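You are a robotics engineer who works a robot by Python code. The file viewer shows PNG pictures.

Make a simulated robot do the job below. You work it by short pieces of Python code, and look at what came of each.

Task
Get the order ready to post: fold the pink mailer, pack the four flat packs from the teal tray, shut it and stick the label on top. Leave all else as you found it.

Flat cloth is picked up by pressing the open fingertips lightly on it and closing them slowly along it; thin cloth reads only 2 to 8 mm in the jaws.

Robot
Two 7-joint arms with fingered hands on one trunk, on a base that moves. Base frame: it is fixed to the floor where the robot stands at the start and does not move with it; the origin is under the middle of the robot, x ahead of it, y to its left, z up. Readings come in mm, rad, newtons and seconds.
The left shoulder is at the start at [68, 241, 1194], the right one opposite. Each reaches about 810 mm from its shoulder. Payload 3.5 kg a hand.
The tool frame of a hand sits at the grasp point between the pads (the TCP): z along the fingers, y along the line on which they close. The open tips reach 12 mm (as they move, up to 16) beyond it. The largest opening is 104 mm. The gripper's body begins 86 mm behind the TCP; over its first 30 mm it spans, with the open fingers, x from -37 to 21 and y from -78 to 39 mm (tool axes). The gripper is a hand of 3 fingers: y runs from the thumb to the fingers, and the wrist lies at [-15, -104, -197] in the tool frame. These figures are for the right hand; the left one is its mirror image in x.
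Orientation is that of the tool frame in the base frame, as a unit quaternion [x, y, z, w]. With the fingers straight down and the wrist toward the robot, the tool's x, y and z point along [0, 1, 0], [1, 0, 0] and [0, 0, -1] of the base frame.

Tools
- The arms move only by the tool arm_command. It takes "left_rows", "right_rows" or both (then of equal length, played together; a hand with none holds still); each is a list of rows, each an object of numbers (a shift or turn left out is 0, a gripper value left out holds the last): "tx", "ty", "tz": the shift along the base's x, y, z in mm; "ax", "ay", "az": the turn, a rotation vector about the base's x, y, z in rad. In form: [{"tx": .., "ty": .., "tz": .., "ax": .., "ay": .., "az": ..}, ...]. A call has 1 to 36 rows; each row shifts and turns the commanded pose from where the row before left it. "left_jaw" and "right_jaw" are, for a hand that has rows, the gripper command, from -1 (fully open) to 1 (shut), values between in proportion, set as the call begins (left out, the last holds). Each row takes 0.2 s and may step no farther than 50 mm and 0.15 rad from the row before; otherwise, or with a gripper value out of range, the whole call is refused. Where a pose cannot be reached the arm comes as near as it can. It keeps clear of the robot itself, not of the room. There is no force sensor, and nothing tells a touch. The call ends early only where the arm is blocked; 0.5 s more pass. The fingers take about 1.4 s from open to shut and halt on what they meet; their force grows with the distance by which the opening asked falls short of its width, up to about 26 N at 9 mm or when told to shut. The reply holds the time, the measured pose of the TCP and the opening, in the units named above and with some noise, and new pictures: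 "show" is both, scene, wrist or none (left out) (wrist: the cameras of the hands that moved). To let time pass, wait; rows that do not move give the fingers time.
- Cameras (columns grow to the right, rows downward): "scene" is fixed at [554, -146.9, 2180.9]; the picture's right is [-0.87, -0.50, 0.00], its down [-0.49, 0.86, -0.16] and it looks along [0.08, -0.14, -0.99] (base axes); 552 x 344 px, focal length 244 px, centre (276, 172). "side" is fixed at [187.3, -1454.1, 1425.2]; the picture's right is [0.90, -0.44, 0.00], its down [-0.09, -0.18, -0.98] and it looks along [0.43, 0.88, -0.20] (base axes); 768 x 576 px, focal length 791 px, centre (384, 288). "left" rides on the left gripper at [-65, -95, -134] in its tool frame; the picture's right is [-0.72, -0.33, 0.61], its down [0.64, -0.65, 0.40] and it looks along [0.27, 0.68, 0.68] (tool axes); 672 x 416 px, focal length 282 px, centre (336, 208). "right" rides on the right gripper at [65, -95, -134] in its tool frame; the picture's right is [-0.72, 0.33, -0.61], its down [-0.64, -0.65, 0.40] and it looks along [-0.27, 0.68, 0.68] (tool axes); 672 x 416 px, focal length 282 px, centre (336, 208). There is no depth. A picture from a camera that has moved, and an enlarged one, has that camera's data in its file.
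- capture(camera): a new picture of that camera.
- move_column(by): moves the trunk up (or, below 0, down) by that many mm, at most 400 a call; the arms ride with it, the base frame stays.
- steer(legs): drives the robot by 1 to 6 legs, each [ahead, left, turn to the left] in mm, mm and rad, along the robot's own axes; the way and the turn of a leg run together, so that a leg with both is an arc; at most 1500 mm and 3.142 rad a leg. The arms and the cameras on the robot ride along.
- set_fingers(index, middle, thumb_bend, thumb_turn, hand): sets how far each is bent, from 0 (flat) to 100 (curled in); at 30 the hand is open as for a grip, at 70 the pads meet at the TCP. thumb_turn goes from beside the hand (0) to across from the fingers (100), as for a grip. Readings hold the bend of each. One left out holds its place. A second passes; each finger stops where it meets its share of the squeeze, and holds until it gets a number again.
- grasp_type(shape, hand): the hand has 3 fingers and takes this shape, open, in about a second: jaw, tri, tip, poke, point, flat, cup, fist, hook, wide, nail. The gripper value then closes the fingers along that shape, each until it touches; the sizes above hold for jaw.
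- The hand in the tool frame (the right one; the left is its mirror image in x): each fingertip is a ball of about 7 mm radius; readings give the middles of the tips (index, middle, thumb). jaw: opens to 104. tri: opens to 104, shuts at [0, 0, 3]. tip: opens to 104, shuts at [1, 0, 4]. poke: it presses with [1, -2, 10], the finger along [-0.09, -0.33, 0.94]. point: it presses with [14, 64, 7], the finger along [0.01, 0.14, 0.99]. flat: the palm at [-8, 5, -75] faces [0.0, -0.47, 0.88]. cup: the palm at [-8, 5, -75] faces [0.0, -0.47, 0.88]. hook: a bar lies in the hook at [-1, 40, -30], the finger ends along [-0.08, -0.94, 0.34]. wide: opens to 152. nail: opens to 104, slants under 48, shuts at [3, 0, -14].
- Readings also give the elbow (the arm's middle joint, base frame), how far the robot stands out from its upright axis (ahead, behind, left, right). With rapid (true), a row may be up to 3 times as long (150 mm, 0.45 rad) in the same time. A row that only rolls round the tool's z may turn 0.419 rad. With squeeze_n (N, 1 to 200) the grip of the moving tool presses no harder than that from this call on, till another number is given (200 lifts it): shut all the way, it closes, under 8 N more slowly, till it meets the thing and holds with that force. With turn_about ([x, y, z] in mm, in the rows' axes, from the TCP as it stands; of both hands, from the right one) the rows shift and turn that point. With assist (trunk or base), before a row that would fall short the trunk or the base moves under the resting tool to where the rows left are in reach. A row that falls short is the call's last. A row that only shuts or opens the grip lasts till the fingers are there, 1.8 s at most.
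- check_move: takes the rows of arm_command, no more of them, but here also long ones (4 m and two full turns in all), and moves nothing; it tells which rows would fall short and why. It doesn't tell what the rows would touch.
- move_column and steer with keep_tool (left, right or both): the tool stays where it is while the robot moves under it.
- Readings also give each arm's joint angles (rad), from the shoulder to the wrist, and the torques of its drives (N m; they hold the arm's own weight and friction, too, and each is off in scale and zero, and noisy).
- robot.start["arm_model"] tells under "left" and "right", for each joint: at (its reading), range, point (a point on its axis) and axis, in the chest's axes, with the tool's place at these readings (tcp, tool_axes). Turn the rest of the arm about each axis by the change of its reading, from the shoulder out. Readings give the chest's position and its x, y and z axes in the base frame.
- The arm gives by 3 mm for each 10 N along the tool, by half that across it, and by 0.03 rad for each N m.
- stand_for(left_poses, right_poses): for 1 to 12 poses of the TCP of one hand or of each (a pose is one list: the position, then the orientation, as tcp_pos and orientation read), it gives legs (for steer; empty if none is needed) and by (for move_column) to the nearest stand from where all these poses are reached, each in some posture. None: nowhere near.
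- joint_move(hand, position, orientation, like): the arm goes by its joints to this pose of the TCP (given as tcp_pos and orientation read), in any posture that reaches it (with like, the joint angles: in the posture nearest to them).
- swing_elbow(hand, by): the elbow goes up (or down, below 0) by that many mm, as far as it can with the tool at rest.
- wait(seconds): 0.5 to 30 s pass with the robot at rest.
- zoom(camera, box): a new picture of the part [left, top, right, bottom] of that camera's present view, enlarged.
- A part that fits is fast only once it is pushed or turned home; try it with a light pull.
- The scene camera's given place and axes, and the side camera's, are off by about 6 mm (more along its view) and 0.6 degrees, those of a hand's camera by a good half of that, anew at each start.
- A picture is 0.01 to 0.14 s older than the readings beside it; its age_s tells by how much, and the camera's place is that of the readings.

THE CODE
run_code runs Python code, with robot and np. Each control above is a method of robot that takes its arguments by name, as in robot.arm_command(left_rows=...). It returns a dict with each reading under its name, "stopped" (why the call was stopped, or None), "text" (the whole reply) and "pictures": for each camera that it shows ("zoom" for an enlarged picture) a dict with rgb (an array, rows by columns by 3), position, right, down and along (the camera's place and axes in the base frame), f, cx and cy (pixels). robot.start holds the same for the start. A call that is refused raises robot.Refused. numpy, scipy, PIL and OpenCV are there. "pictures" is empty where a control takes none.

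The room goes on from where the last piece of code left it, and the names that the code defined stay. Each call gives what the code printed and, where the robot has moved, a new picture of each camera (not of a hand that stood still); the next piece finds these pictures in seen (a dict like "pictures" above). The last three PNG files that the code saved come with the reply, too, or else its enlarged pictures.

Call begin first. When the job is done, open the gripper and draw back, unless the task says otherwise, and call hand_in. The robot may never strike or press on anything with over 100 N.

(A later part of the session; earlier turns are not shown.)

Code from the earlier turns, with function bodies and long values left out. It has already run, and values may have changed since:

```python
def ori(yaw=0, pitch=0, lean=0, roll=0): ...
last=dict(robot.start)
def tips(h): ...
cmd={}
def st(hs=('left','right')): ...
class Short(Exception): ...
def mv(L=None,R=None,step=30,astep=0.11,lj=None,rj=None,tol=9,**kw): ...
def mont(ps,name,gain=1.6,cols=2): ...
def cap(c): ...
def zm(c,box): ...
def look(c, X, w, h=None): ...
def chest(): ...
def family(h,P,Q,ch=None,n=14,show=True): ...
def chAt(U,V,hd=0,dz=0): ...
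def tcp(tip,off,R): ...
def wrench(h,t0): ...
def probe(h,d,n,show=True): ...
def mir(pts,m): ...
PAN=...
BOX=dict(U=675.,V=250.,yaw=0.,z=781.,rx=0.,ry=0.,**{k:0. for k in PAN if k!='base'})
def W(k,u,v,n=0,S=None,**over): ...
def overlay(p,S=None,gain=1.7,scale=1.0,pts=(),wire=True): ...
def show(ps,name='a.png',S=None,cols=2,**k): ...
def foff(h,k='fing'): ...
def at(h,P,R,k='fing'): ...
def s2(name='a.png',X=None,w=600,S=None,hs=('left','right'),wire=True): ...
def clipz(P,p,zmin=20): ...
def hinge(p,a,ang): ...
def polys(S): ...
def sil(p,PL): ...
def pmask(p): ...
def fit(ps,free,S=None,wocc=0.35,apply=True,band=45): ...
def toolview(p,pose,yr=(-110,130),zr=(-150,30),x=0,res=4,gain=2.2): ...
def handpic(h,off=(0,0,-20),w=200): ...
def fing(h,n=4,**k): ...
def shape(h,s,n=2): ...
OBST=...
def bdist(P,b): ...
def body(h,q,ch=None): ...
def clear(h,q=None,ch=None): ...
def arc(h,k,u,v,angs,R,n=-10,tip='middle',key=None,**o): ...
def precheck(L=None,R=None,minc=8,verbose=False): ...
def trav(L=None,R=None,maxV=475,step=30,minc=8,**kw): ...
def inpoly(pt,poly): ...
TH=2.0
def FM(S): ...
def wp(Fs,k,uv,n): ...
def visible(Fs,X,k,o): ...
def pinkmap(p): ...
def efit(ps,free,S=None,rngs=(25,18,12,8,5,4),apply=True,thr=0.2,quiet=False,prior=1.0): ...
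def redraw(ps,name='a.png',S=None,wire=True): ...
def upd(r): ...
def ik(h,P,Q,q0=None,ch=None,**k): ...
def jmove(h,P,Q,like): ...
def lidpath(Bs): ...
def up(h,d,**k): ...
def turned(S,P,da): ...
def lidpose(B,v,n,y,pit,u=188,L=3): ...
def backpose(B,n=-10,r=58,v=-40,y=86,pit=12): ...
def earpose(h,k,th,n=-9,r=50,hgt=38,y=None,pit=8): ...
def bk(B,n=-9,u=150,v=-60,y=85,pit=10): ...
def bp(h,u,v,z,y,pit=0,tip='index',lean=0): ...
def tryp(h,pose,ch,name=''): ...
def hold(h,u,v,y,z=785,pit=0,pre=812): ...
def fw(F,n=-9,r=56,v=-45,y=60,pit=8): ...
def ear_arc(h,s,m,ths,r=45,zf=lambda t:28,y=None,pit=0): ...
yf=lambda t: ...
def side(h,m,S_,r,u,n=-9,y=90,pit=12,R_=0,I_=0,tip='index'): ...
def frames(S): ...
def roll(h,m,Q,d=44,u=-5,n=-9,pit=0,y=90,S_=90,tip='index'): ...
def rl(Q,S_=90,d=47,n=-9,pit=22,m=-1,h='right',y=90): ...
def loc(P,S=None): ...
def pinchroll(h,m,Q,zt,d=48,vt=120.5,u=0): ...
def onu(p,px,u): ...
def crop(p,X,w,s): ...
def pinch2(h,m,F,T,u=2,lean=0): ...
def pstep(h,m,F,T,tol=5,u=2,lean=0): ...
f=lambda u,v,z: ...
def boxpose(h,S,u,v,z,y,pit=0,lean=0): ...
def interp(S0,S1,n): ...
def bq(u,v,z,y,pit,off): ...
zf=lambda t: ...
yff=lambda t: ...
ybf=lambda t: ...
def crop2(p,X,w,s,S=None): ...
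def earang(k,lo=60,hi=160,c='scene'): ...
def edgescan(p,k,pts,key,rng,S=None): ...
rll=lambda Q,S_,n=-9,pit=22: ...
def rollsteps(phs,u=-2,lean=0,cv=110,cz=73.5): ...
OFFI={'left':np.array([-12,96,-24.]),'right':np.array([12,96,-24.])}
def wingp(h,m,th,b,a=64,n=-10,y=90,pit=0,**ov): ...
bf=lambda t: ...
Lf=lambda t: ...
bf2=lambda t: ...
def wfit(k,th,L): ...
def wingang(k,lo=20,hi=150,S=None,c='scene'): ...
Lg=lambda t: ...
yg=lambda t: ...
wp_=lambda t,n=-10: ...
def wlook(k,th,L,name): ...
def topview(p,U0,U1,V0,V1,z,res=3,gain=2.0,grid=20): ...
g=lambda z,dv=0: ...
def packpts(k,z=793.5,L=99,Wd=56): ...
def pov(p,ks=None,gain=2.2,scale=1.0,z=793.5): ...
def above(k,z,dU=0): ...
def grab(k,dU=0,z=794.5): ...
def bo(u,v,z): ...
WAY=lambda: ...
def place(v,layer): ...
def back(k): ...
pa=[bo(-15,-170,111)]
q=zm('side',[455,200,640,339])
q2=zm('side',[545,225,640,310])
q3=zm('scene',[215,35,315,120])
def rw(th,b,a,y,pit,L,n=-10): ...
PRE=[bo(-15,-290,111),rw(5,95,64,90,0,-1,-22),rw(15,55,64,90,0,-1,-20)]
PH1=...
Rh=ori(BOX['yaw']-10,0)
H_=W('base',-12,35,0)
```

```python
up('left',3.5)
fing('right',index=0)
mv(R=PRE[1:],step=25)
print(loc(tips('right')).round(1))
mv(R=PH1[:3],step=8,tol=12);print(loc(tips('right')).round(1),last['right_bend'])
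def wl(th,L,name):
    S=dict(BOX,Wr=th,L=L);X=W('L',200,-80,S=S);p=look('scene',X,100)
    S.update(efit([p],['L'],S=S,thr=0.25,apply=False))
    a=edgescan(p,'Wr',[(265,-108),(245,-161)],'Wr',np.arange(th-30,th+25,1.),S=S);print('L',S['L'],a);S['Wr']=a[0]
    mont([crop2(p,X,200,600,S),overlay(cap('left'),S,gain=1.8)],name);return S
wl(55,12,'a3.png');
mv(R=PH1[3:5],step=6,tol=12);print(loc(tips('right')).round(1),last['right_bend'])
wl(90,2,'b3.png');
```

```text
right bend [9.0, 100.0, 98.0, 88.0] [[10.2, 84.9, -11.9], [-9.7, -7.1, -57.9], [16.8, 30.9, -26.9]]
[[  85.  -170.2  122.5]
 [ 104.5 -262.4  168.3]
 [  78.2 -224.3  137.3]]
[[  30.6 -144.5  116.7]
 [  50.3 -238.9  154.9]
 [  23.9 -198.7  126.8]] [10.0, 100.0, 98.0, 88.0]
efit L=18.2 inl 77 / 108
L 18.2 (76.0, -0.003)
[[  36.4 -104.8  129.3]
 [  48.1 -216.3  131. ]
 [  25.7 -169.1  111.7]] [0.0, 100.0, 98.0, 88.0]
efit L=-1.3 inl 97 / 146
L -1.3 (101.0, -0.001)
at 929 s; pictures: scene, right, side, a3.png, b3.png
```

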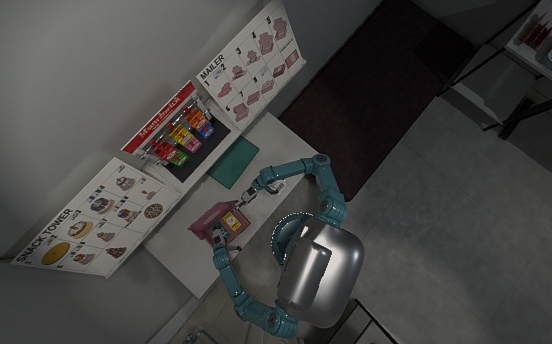

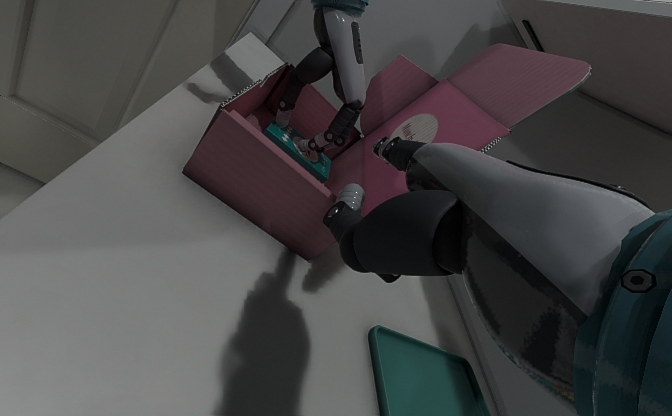

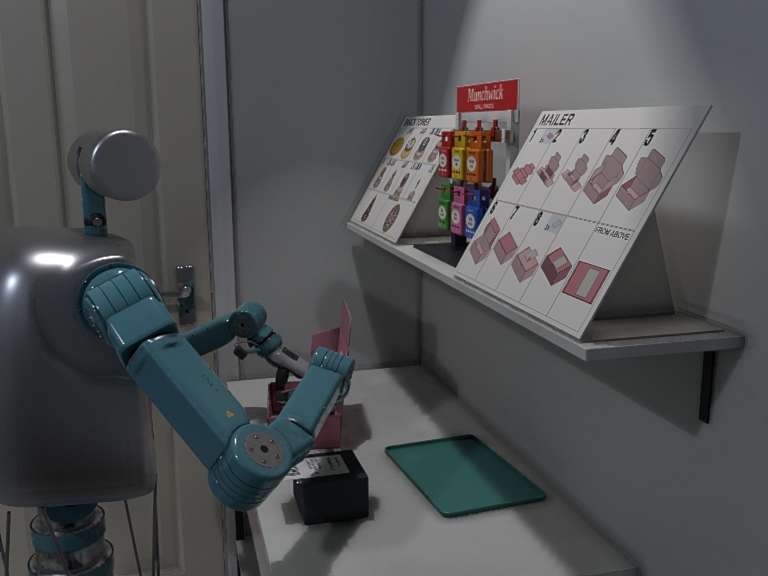

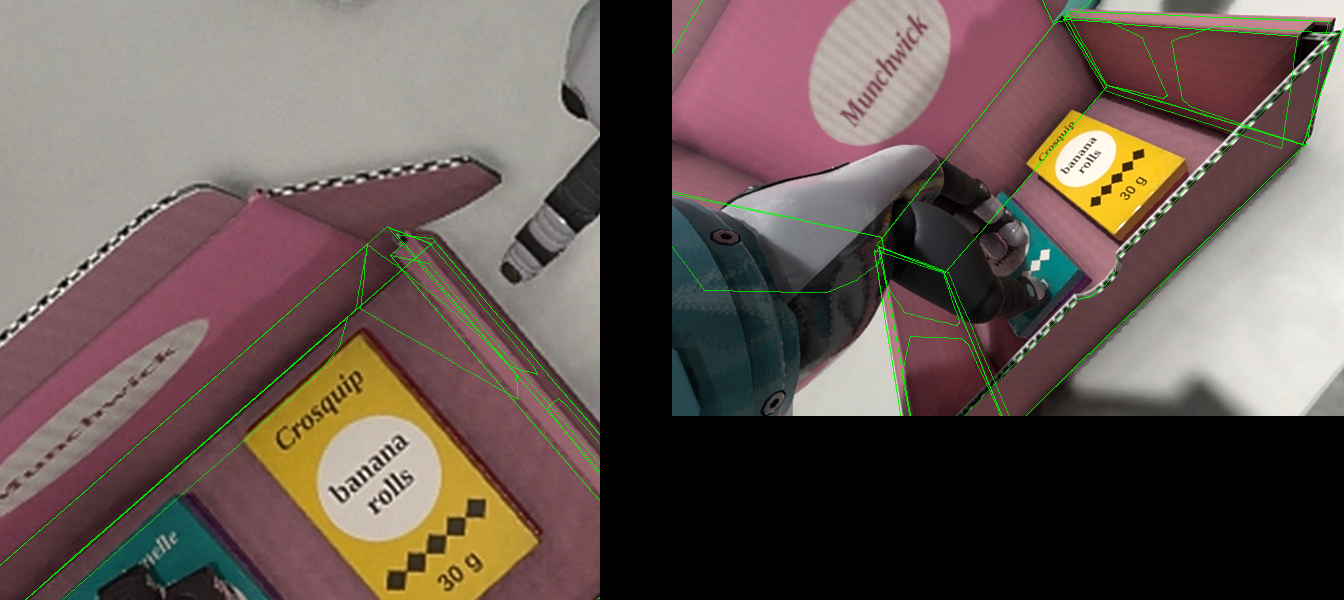

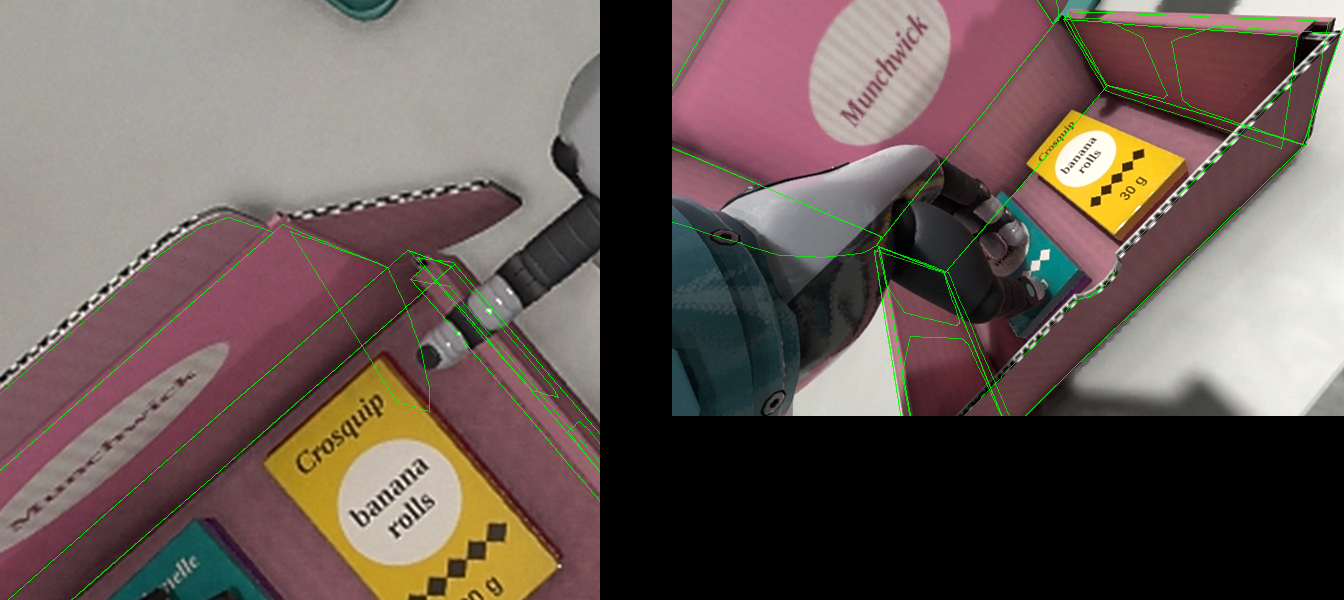

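```python
print(foff('right','index'),last['right_bend'])
mv(R=[rw(80,50,58,88,8,6,-25),rw(50,85,64,90,0,-1,-10),rw(26,88,64,90,0,-1,-10),PRE[1],PRE[2]],step=25)
print(foff('right','index'),last['right_bend'],loc(tips('right')).round(1),loc(W('Wr',203,-156.5,-20,Wr=15)))
def wl(th,L,name):
    S=dict(BOX,Wr=th,L=L);X=W('L',200,-80,S=S);p=look('scene',X,110)
    S.update(efit([p],['L'],S=S,thr=0.25,apply=False))
    a=edgescan(p,'Wr',[(265,-108),(245,-161)],'Wr',np.arange(th-30,th+25,1.),S=S);print('L',S['L'],a);S['Wr']=a[0]
    mont([crop2(p,X,220,600,S),overlay(cap('right'),S,gain=1.8)],name);return S
wl(26,-1,'a4.png');
```

```text
[ 11.6  98.2 -25.8] [0.0, 100.0, 98.0, 88.0]
[ 11.6  98.2 -25.8] [0.0, 100.0, 98.0, 88.0] [[  84.6 -156.5  136. ]
 [ 105.8 -261.9  167.9]
 [  79.3 -223.8  136.9]] [[  86.  -159.8  132.9]]
efit L=-1.3 inl 114 / 168
L -1.3 (49.0, 0.004)
at 931 s; pictures: scene, right, side, a4.png
```

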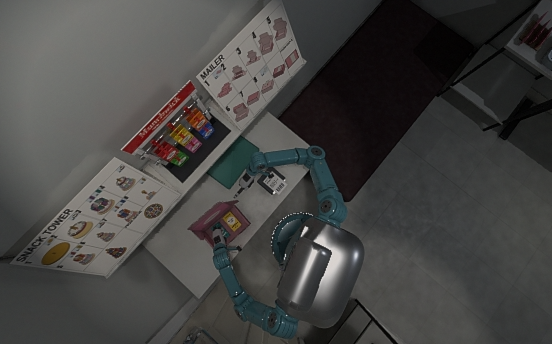

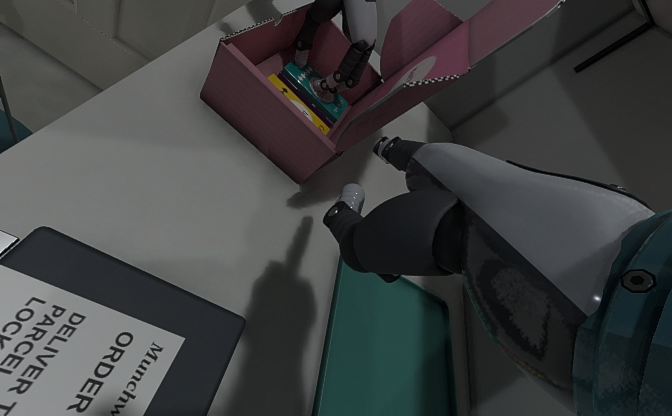

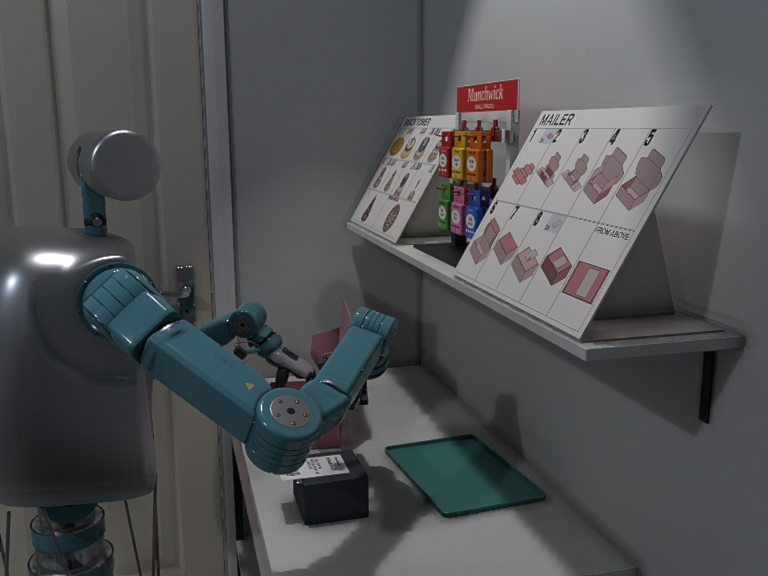

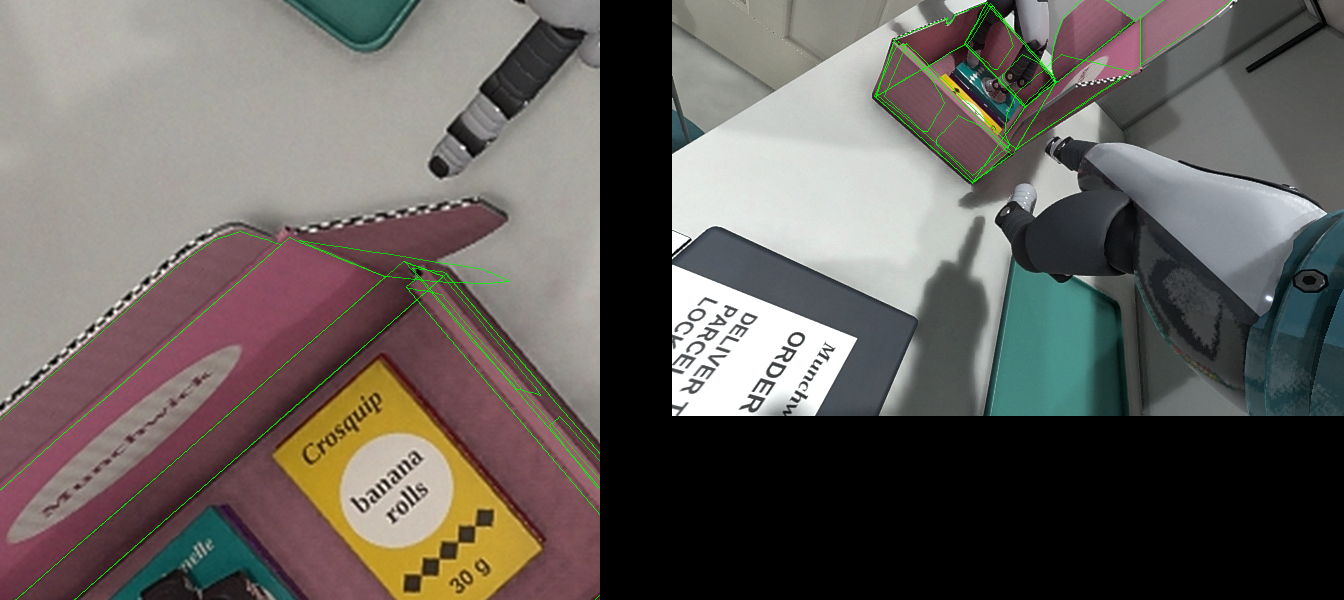

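```python
OFFI['right']=np.array([11.6,98.,-25.5])
PH1=[rw(26,49,66,90,0,0),rw(40,48,66,90,0,14),rw(60,46,63,90,4,12),rw(80,44,58,88,10,6),rw(95,42,54,85,16,0),rw(110,41,54,75,18,-6),rw(125,41,54,64,18,-12),rw(135,41,54,58,18,-14)]
mv(R=rw(15,49,66,90,0,-1,-20),step=8)
mv(R=PH1[:3],step=6,tol=12);print(loc(tips('right')).round(1),last['right_bend'])
def wl(th,L,name,fr=['L','Wr']):
    S=dict(BOX,Wr=th,L=L);X=W('L',200,-80,S=S);p=look('scene',X,110)
    S.update(efit([p,cap('right')],fr,S=S,thr=0.25,apply=False))
    mont([crop2(p,X,220,600,S),overlay(cap('right'),S,gain=1.8)],name);return S
wl(55,12,'a3.png');
```

```text
[[  32.6 -130.6  131.7]
 [  52.6 -238.8  153.5]
 [  26.2 -198.6  125.3]] [0.0, 100.0, 98.0, 88.0]
efit L=7.2 Wr=65.7 inl 265 / 445
at 935 s; pictures: scene, right, side, a3.png
```

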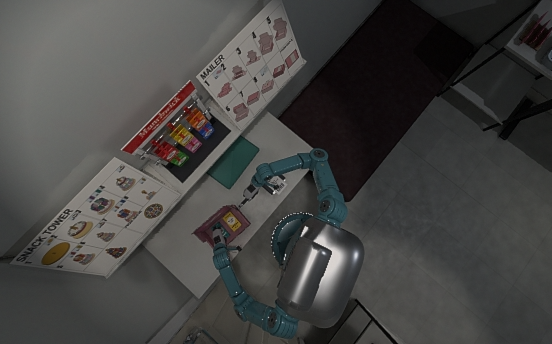

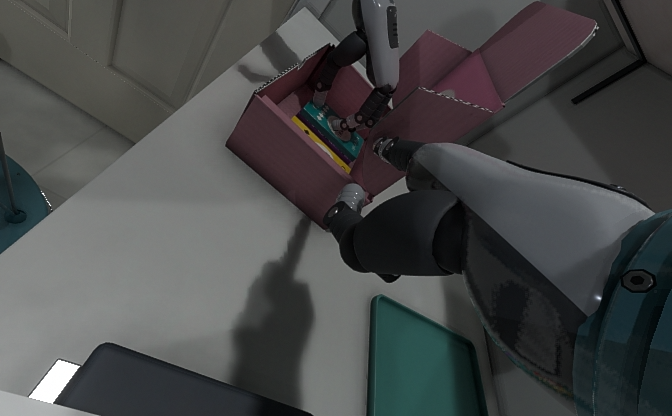

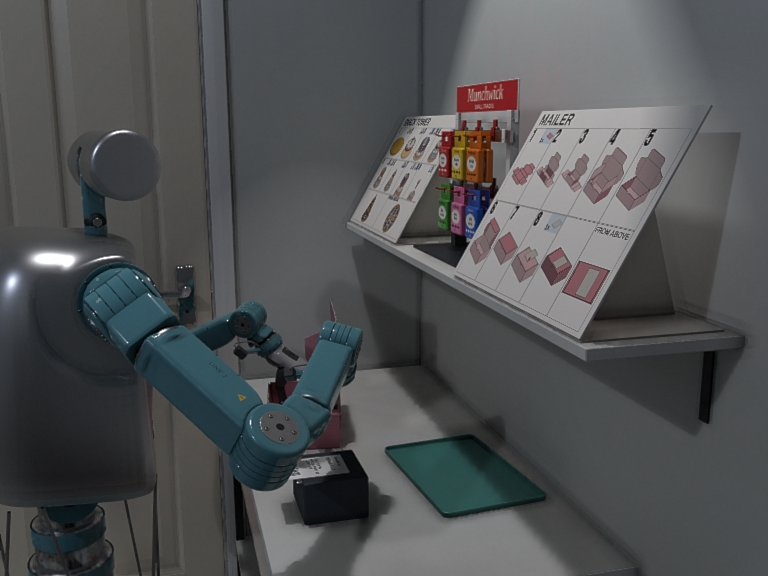

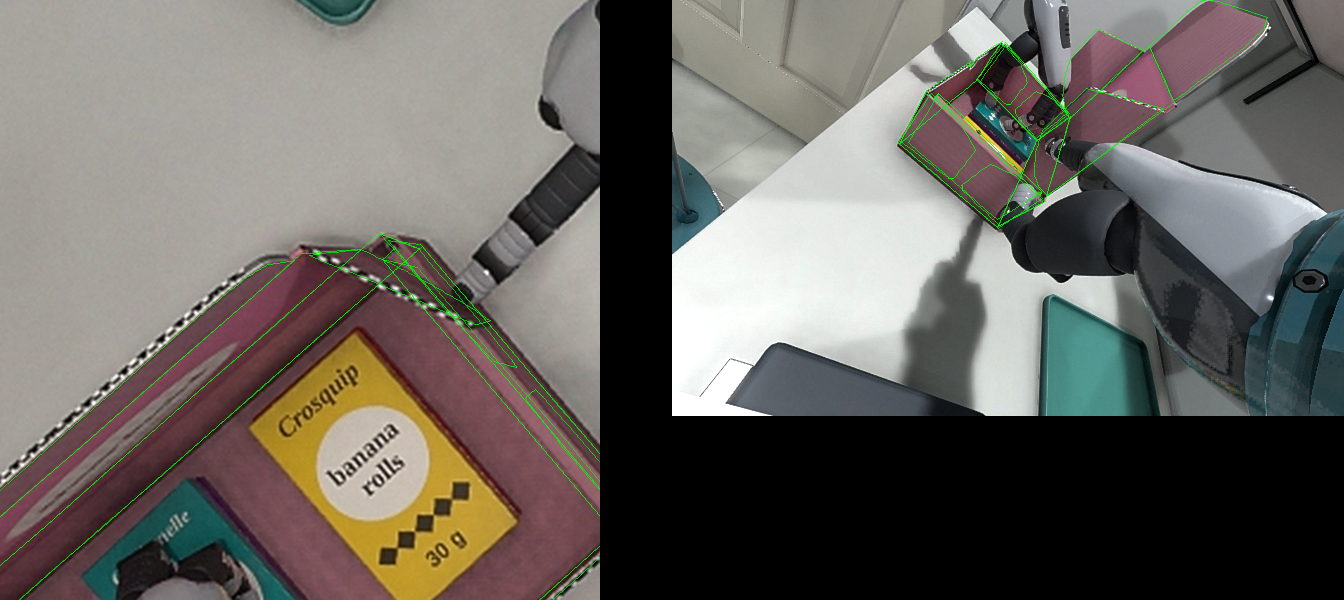

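```python
mv(R=PH1[3:6],step=5,astep=0.05,tol=12);print(loc(tips('right')).round(1),last['right_bend'])
S_=wl(108,-4,'a3.png',['L']);
p=look('scene',W('L',200,-80,S=S_),110);print(edgescan(p,'Wr',[(265,-108),(245,-161)],'Wr',np.arange(80,140,1.),S=S_))
Fm=frames(S_)['L'];print('tip in lid',(np.linalg.inv(Fm)@np.r_[tips('right')[0],1])[:3])
```

```text
[[  40.2  -98.1  129.9]
 [  33.  -209.1  127.7]
 [  19.3 -158.   110.1]] [0.0, 100.0, 98.0, 88.0]
efit L=-4.9 inl 283 / 401
(108.0, 0.092)
tip in lid [192.7 -98.1  43.6]
at 939 s; pictures: scene, right, side, a3.png
```

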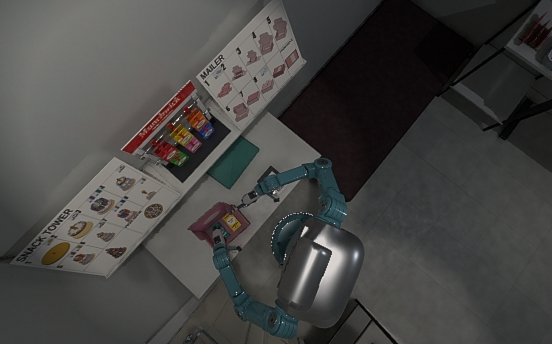

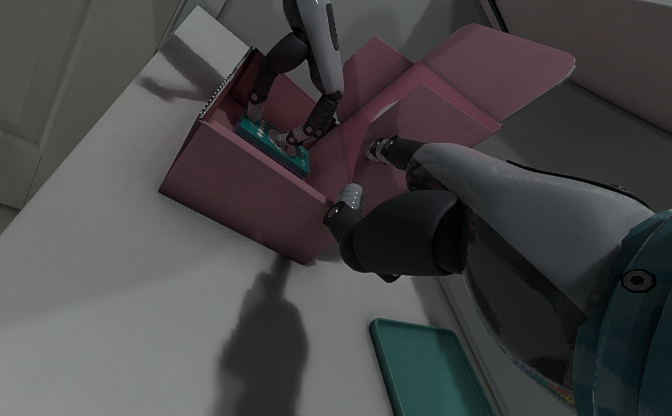

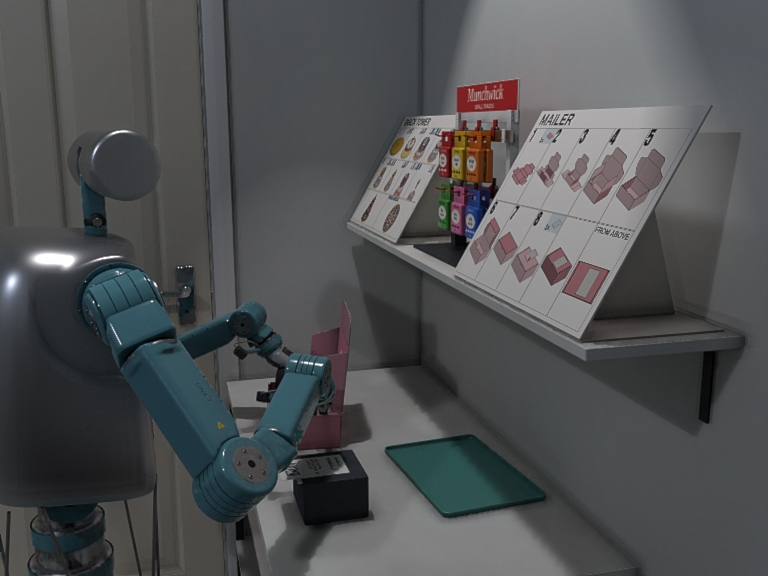

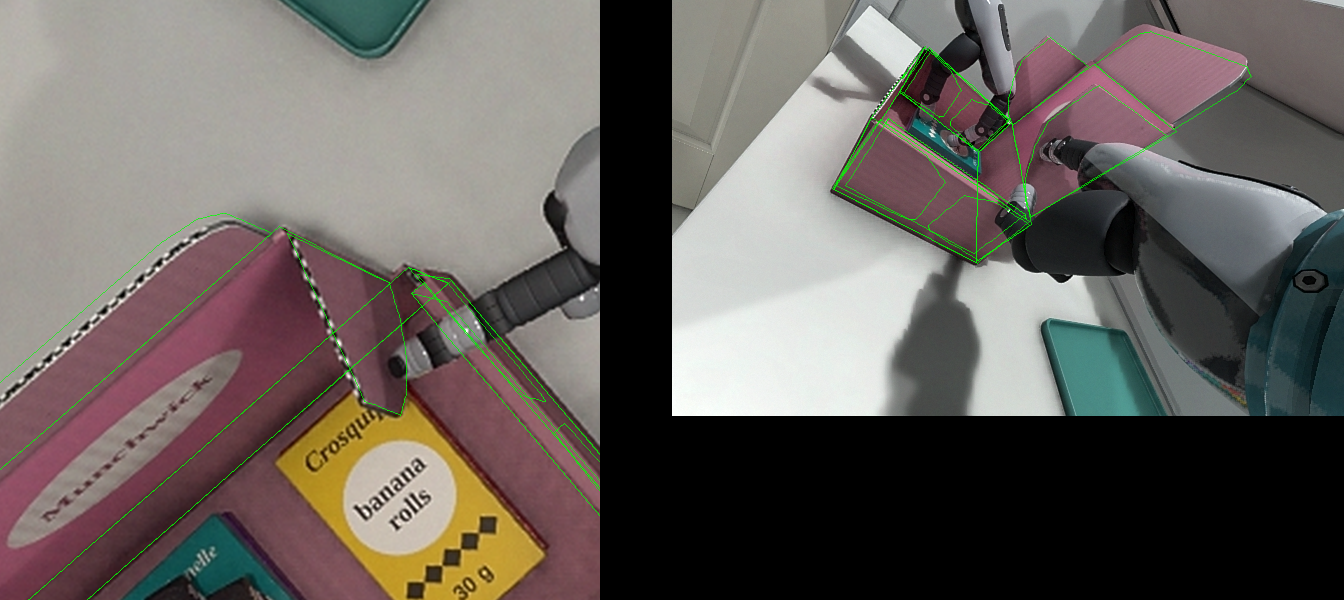

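```python
def wm(th,L,name):
    S=dict(BOX,Wr=th,L=L);X=W('L',200,-80,S=S);p=look('scene',X,110);pr=cap('right')
    S.update(efit([p,pr],['L','T'],S=S,thr=0.25,apply=False))
    a=edgescan(p,'Wr',[(265,-108),(245,-161)],'Wr',np.arange(th-25,th+25,1.),S=S);S['Wr']=a[0];print('Wr',a,'tip in lid',(np.linalg.inv(frames(S)['L'])@np.r_[tips('right')[0],1])[:3],last['right_bend'][0])
    mont([crop2(p,X,220,600,S),overlay(pr,S,gain=1.8)],name);return S
mv(R=[rw(122,41,54,66,18,-11),rw(129,41,54,61,18,-13)],step=4,astep=0.05,tol=12)
S_=wm(128,-12,'a3.png')
```

```text
efit L=-6.6 T=-2.3 inl 257 / 437
Wr (116.0, -0.002) tip in lid [193.8 -84.   35.4] 1.0
at 941 s; pictures: scene, right, side, a3.png
```

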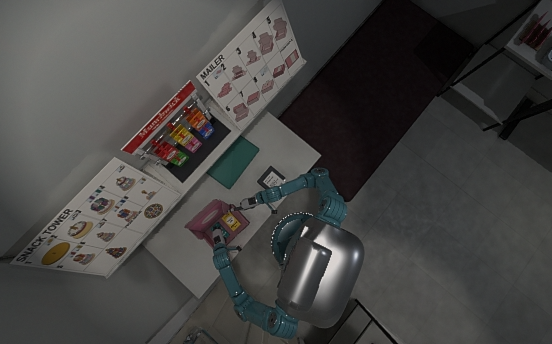

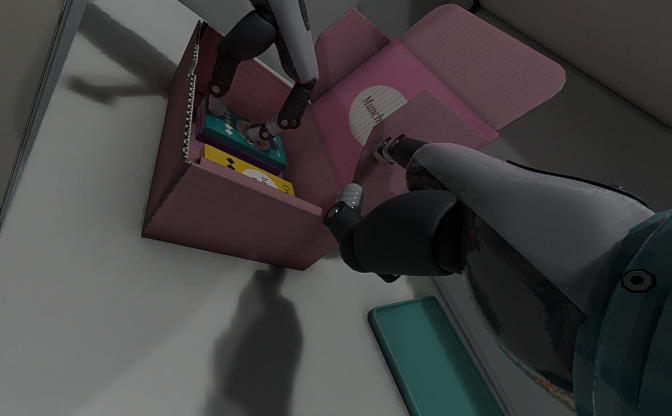

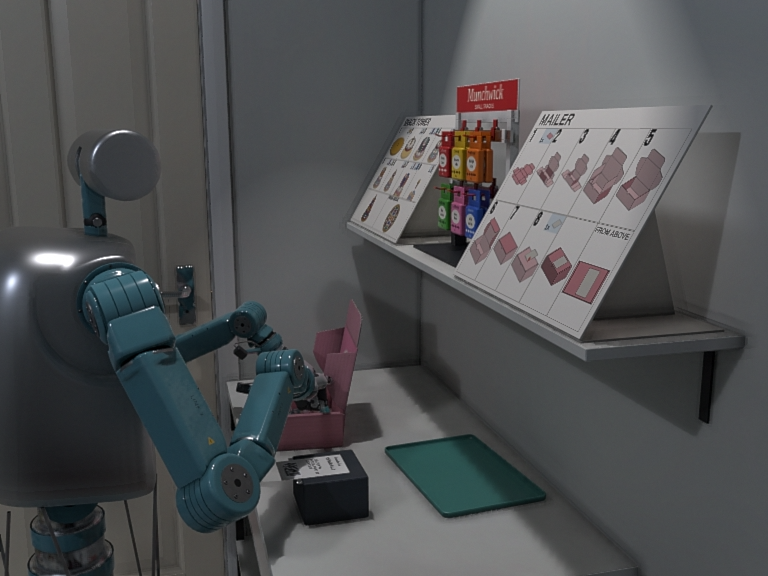

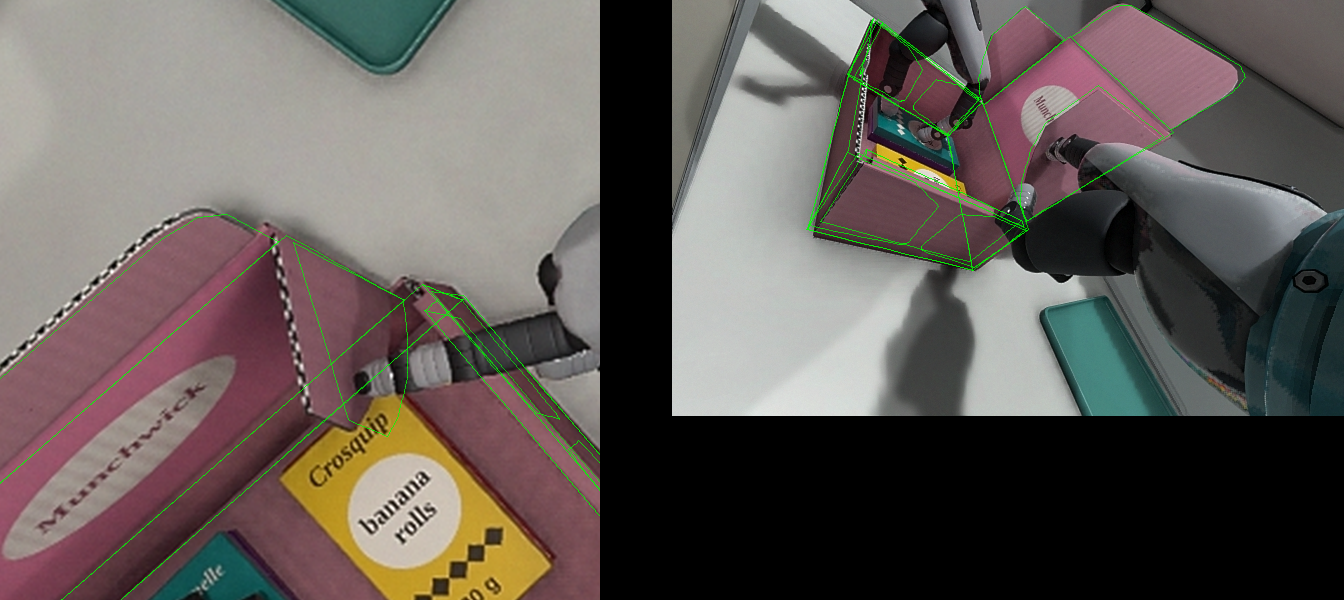

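```python
BOX.update(Wr=125,L=-10)
ps=s2('c1.png');efit([ps[0],ps[1],ps[3]],['U','V','yaw','L','T','B'],thr=0.25)
X=W('L',200,-80);p=look('scene',X,110)
a=edgescan(p,'Wr',[(265,-108),(245,-161)],'Wr',np.arange(100,150,1.));print(a)
S_=dict(BOX,Wr=a[0]);print('tip in lid',(np.linalg.inv(frames(S_)['L'])@np.r_[tips('right')[0],1])[:3])
mont([crop2(p,X,220,600,S_),overlay(cap('right'),S_,gain=1.8)],'a3.png');st()
```

```text
efit U=719.0 V=214.3 yaw=-6.0 L=-4.2 T=3.6 B=82.9 inl 530 / 710
(124.0, 0.082)
tip in lid [192.5 -86.7  43.1]
left tcp [711.8 248.9 814.9] err [ 2.4 -0.6  2.4] rot err 0.3 open 28.1 elbow [381.9 408.9 912.7] q [ 34.  24. -35. 111.  29. -79.  11.]
   tips [[730.2, 236.6, 810.8], [736.3, 252.9, 811.9], [693.1, 254.5, 812.0]] bend [59.0, 59.0, 60.0, 100.0]
right tcp [715.5  50.5 858.3] err [-2.5  2.6 -1. ] rot err 0.6 open 50.0 elbow [ 508.6 -315.4  906. ] q [ 22.  33. -32. 130.  28. -62.  12.]
   tips [[755.5, 123.3, 911.4], [708.7, 24.5, 911.0], [714.3, 77.2, 893.6]] bend [1.0, 100.0, 98.0, 88.0]
at 941 s; pictures: c1.png, a3.png
```

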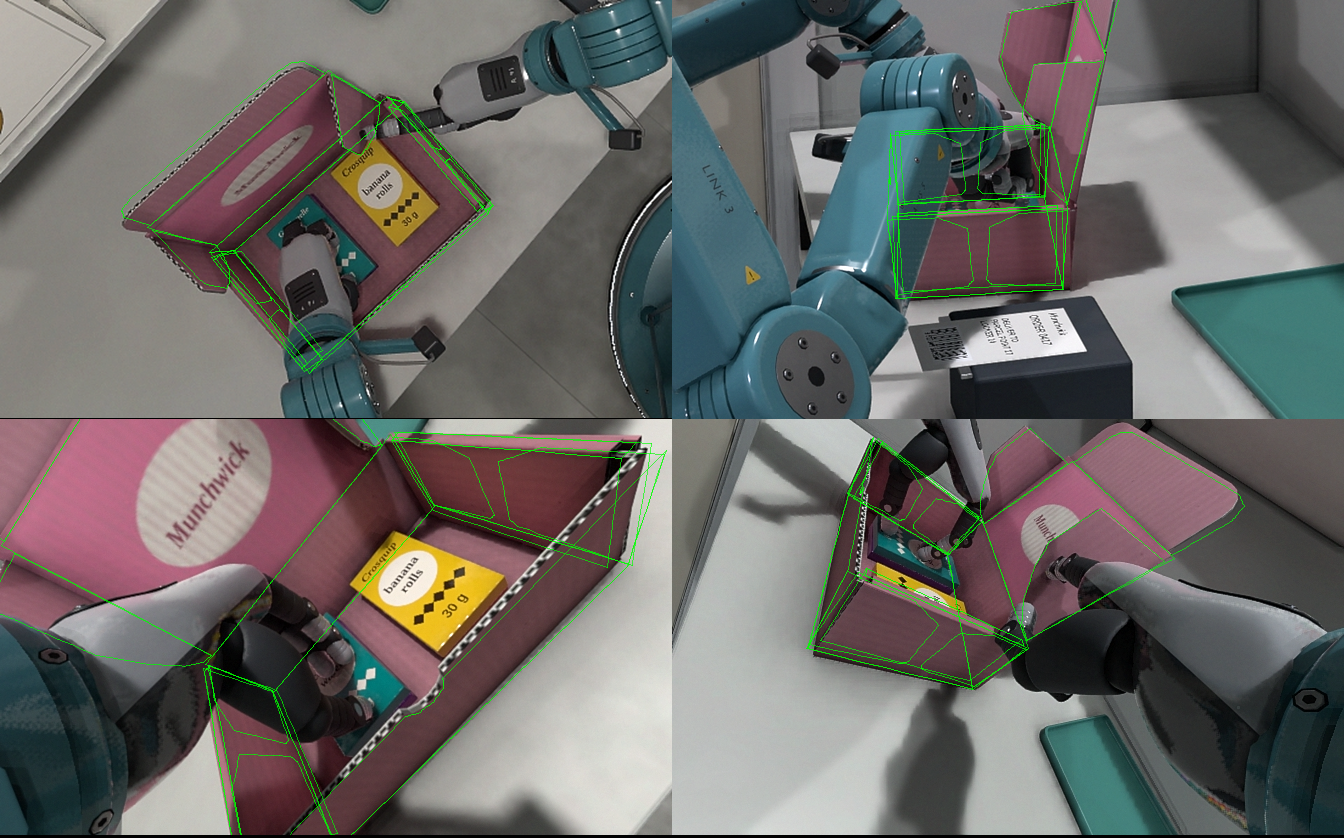

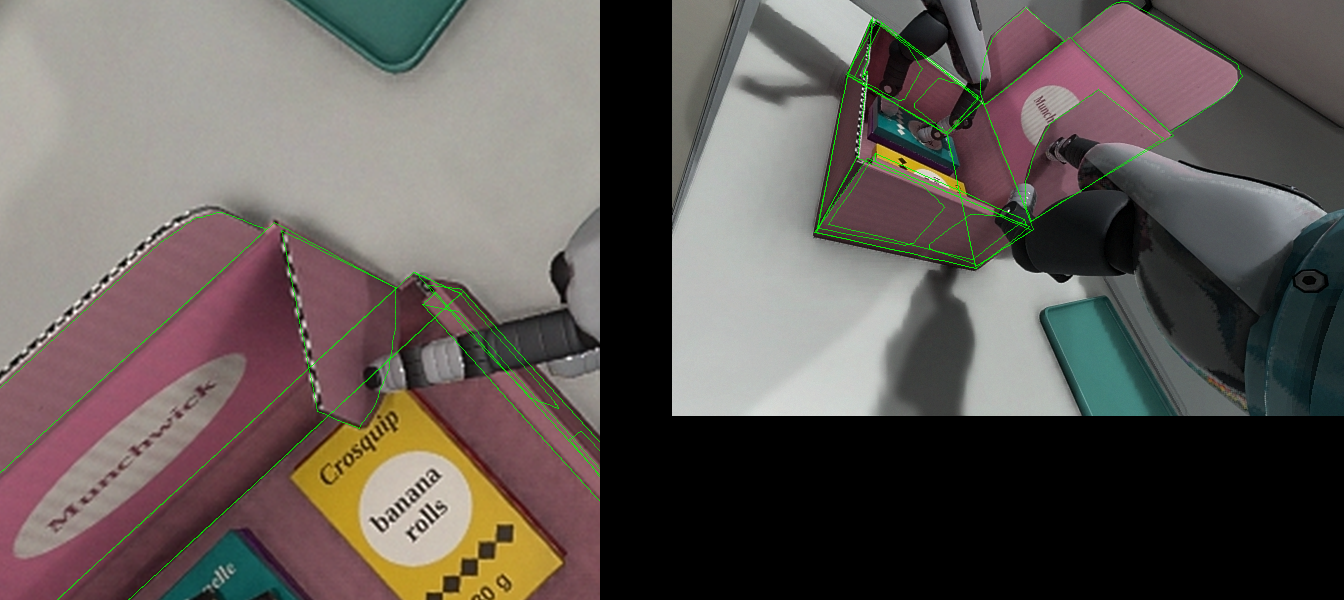

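```python
up('left',-2)
Fm=frames(BOX)['L'][:3,:3]
mv(R=(cmd['right'][0]+Fm@[0,5.5,-5],),step=2.5,tol=12)
def wm(th,name,fr=['U','V','yaw','L','T']):
    BOX['Wr']=th
    ps=s2('c1.png');efit([ps[0],ps[1],ps[3]],fr,thr=0.25)
    X=W('L',200,-80);p=look('scene',X,110)
    a=edgescan(p,'Wr',[(265,-108),(245,-161)],'Wr',np.arange(th-25,th+25,1.));print(a)
    S_=dict(BOX,Wr=a[0]);print('tip in lid',(np.linalg.inv(frames(S_)['L'])@np.r_[tips('right')[0],1])[:3])
    mont([crop2(p,X,220,600,S_),overlay(cap('right'),S_,gain=1.8)],name)
wm(131,'a3.png')
```

```text
efit U=719.5 V=214.8 yaw=-6.0 L=-2.6 T=3.5 inl 536 / 720
(134.0, 0.069)
tip in lid [193.6 -81.2  40. ]
at 943 s; pictures: scene, right, side, c1.png, a3.png
```

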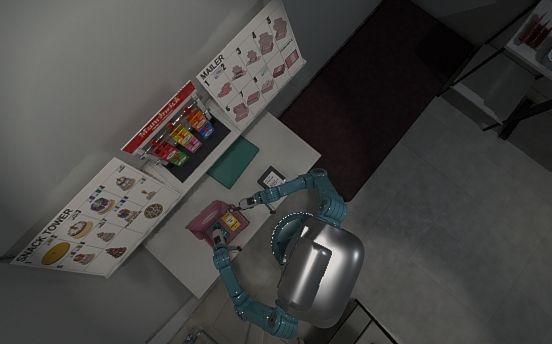

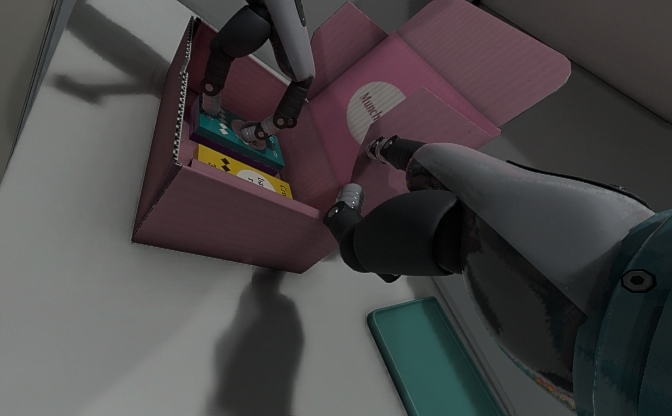

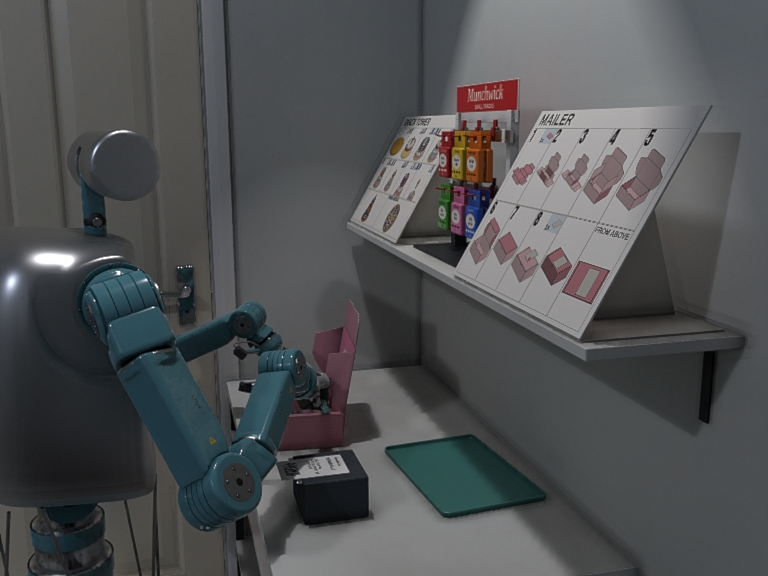

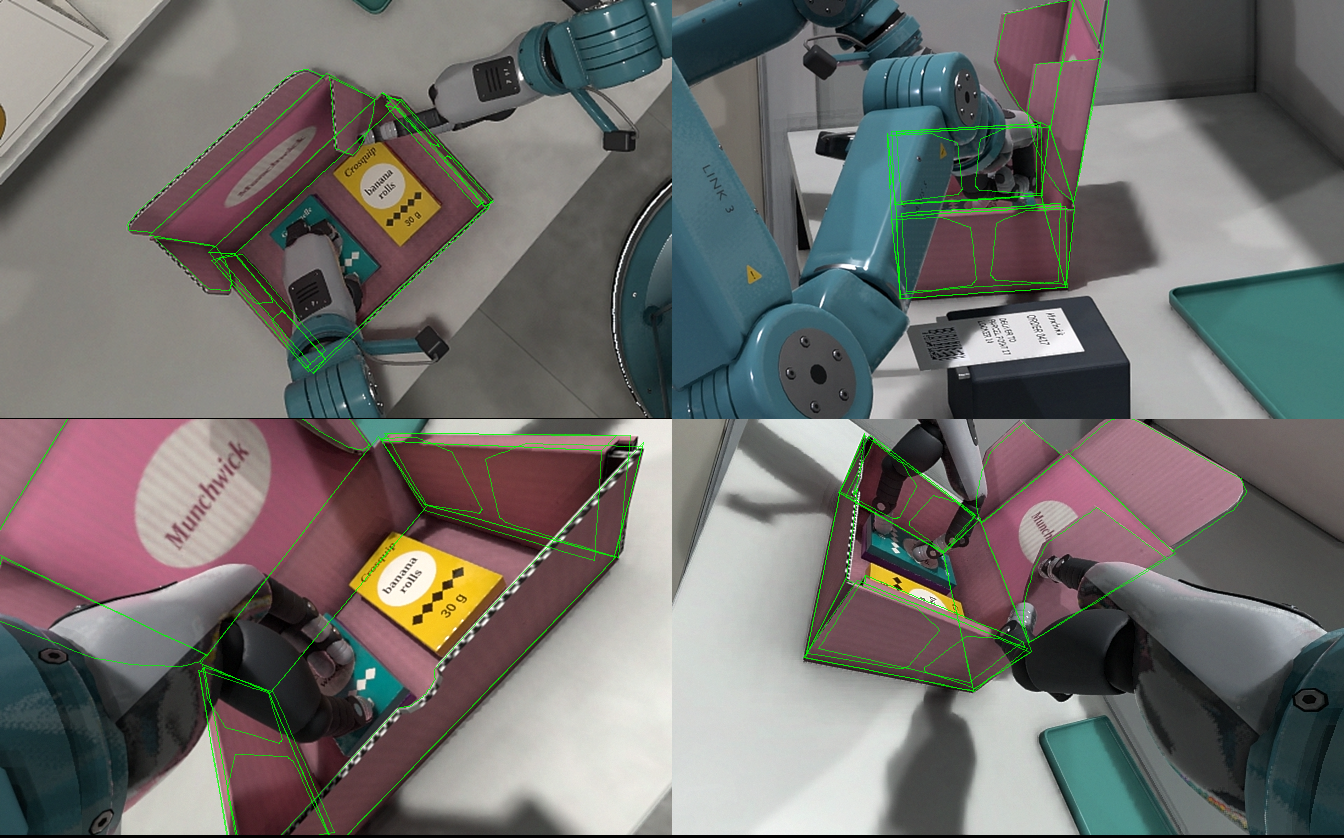

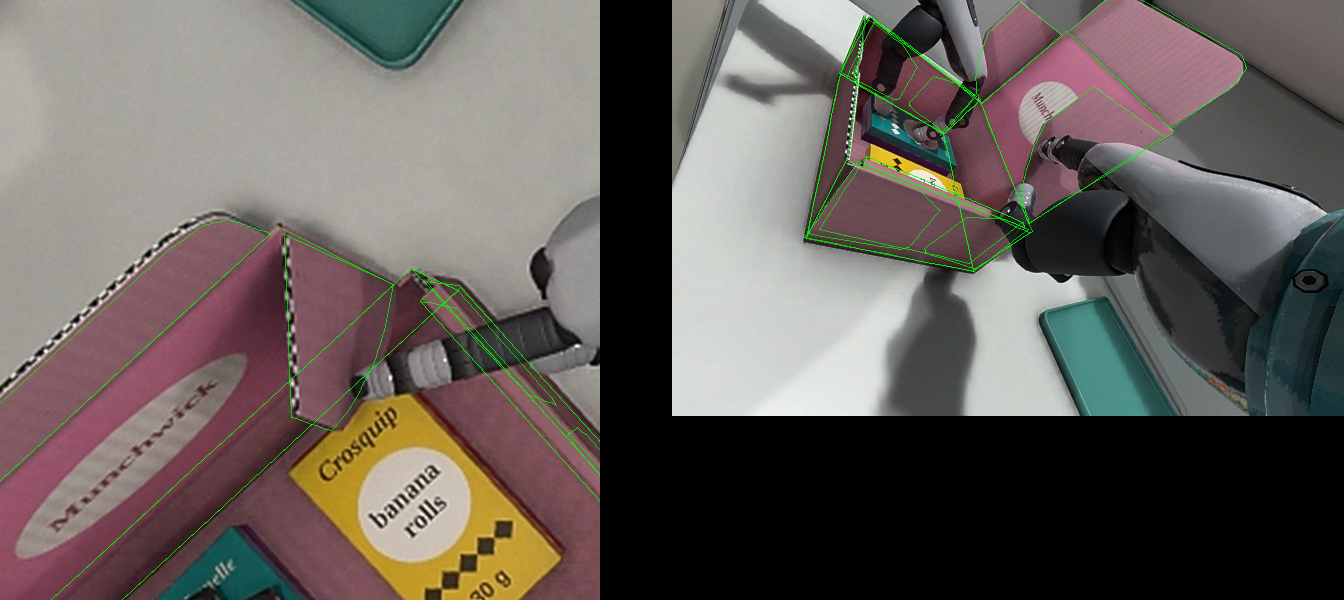

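```python
mv(R=[rw(115,42,56,66,18,-2),rw(95,43,56,72,16,0),rw(70,46,58,75,14,0,-22)],step=7,astep=0.06,tol=12)
upd(robot.wait(seconds=1))
wm(93,'a3.png',['U','V','yaw','L','T','B']);print(wingang('Wl',70,120))
```

```text
efit U=719.9 V=214.9 yaw=-6.0 L=-1.2 T=3.7 B=83.9 inl 480 / 651
(93.0, 0.102)
tip in lid [ 196.8 -139.5   37.2]
(89.0, 0.0)
at 946 s; pictures: scene, right, side, c1.png, a3.png
```

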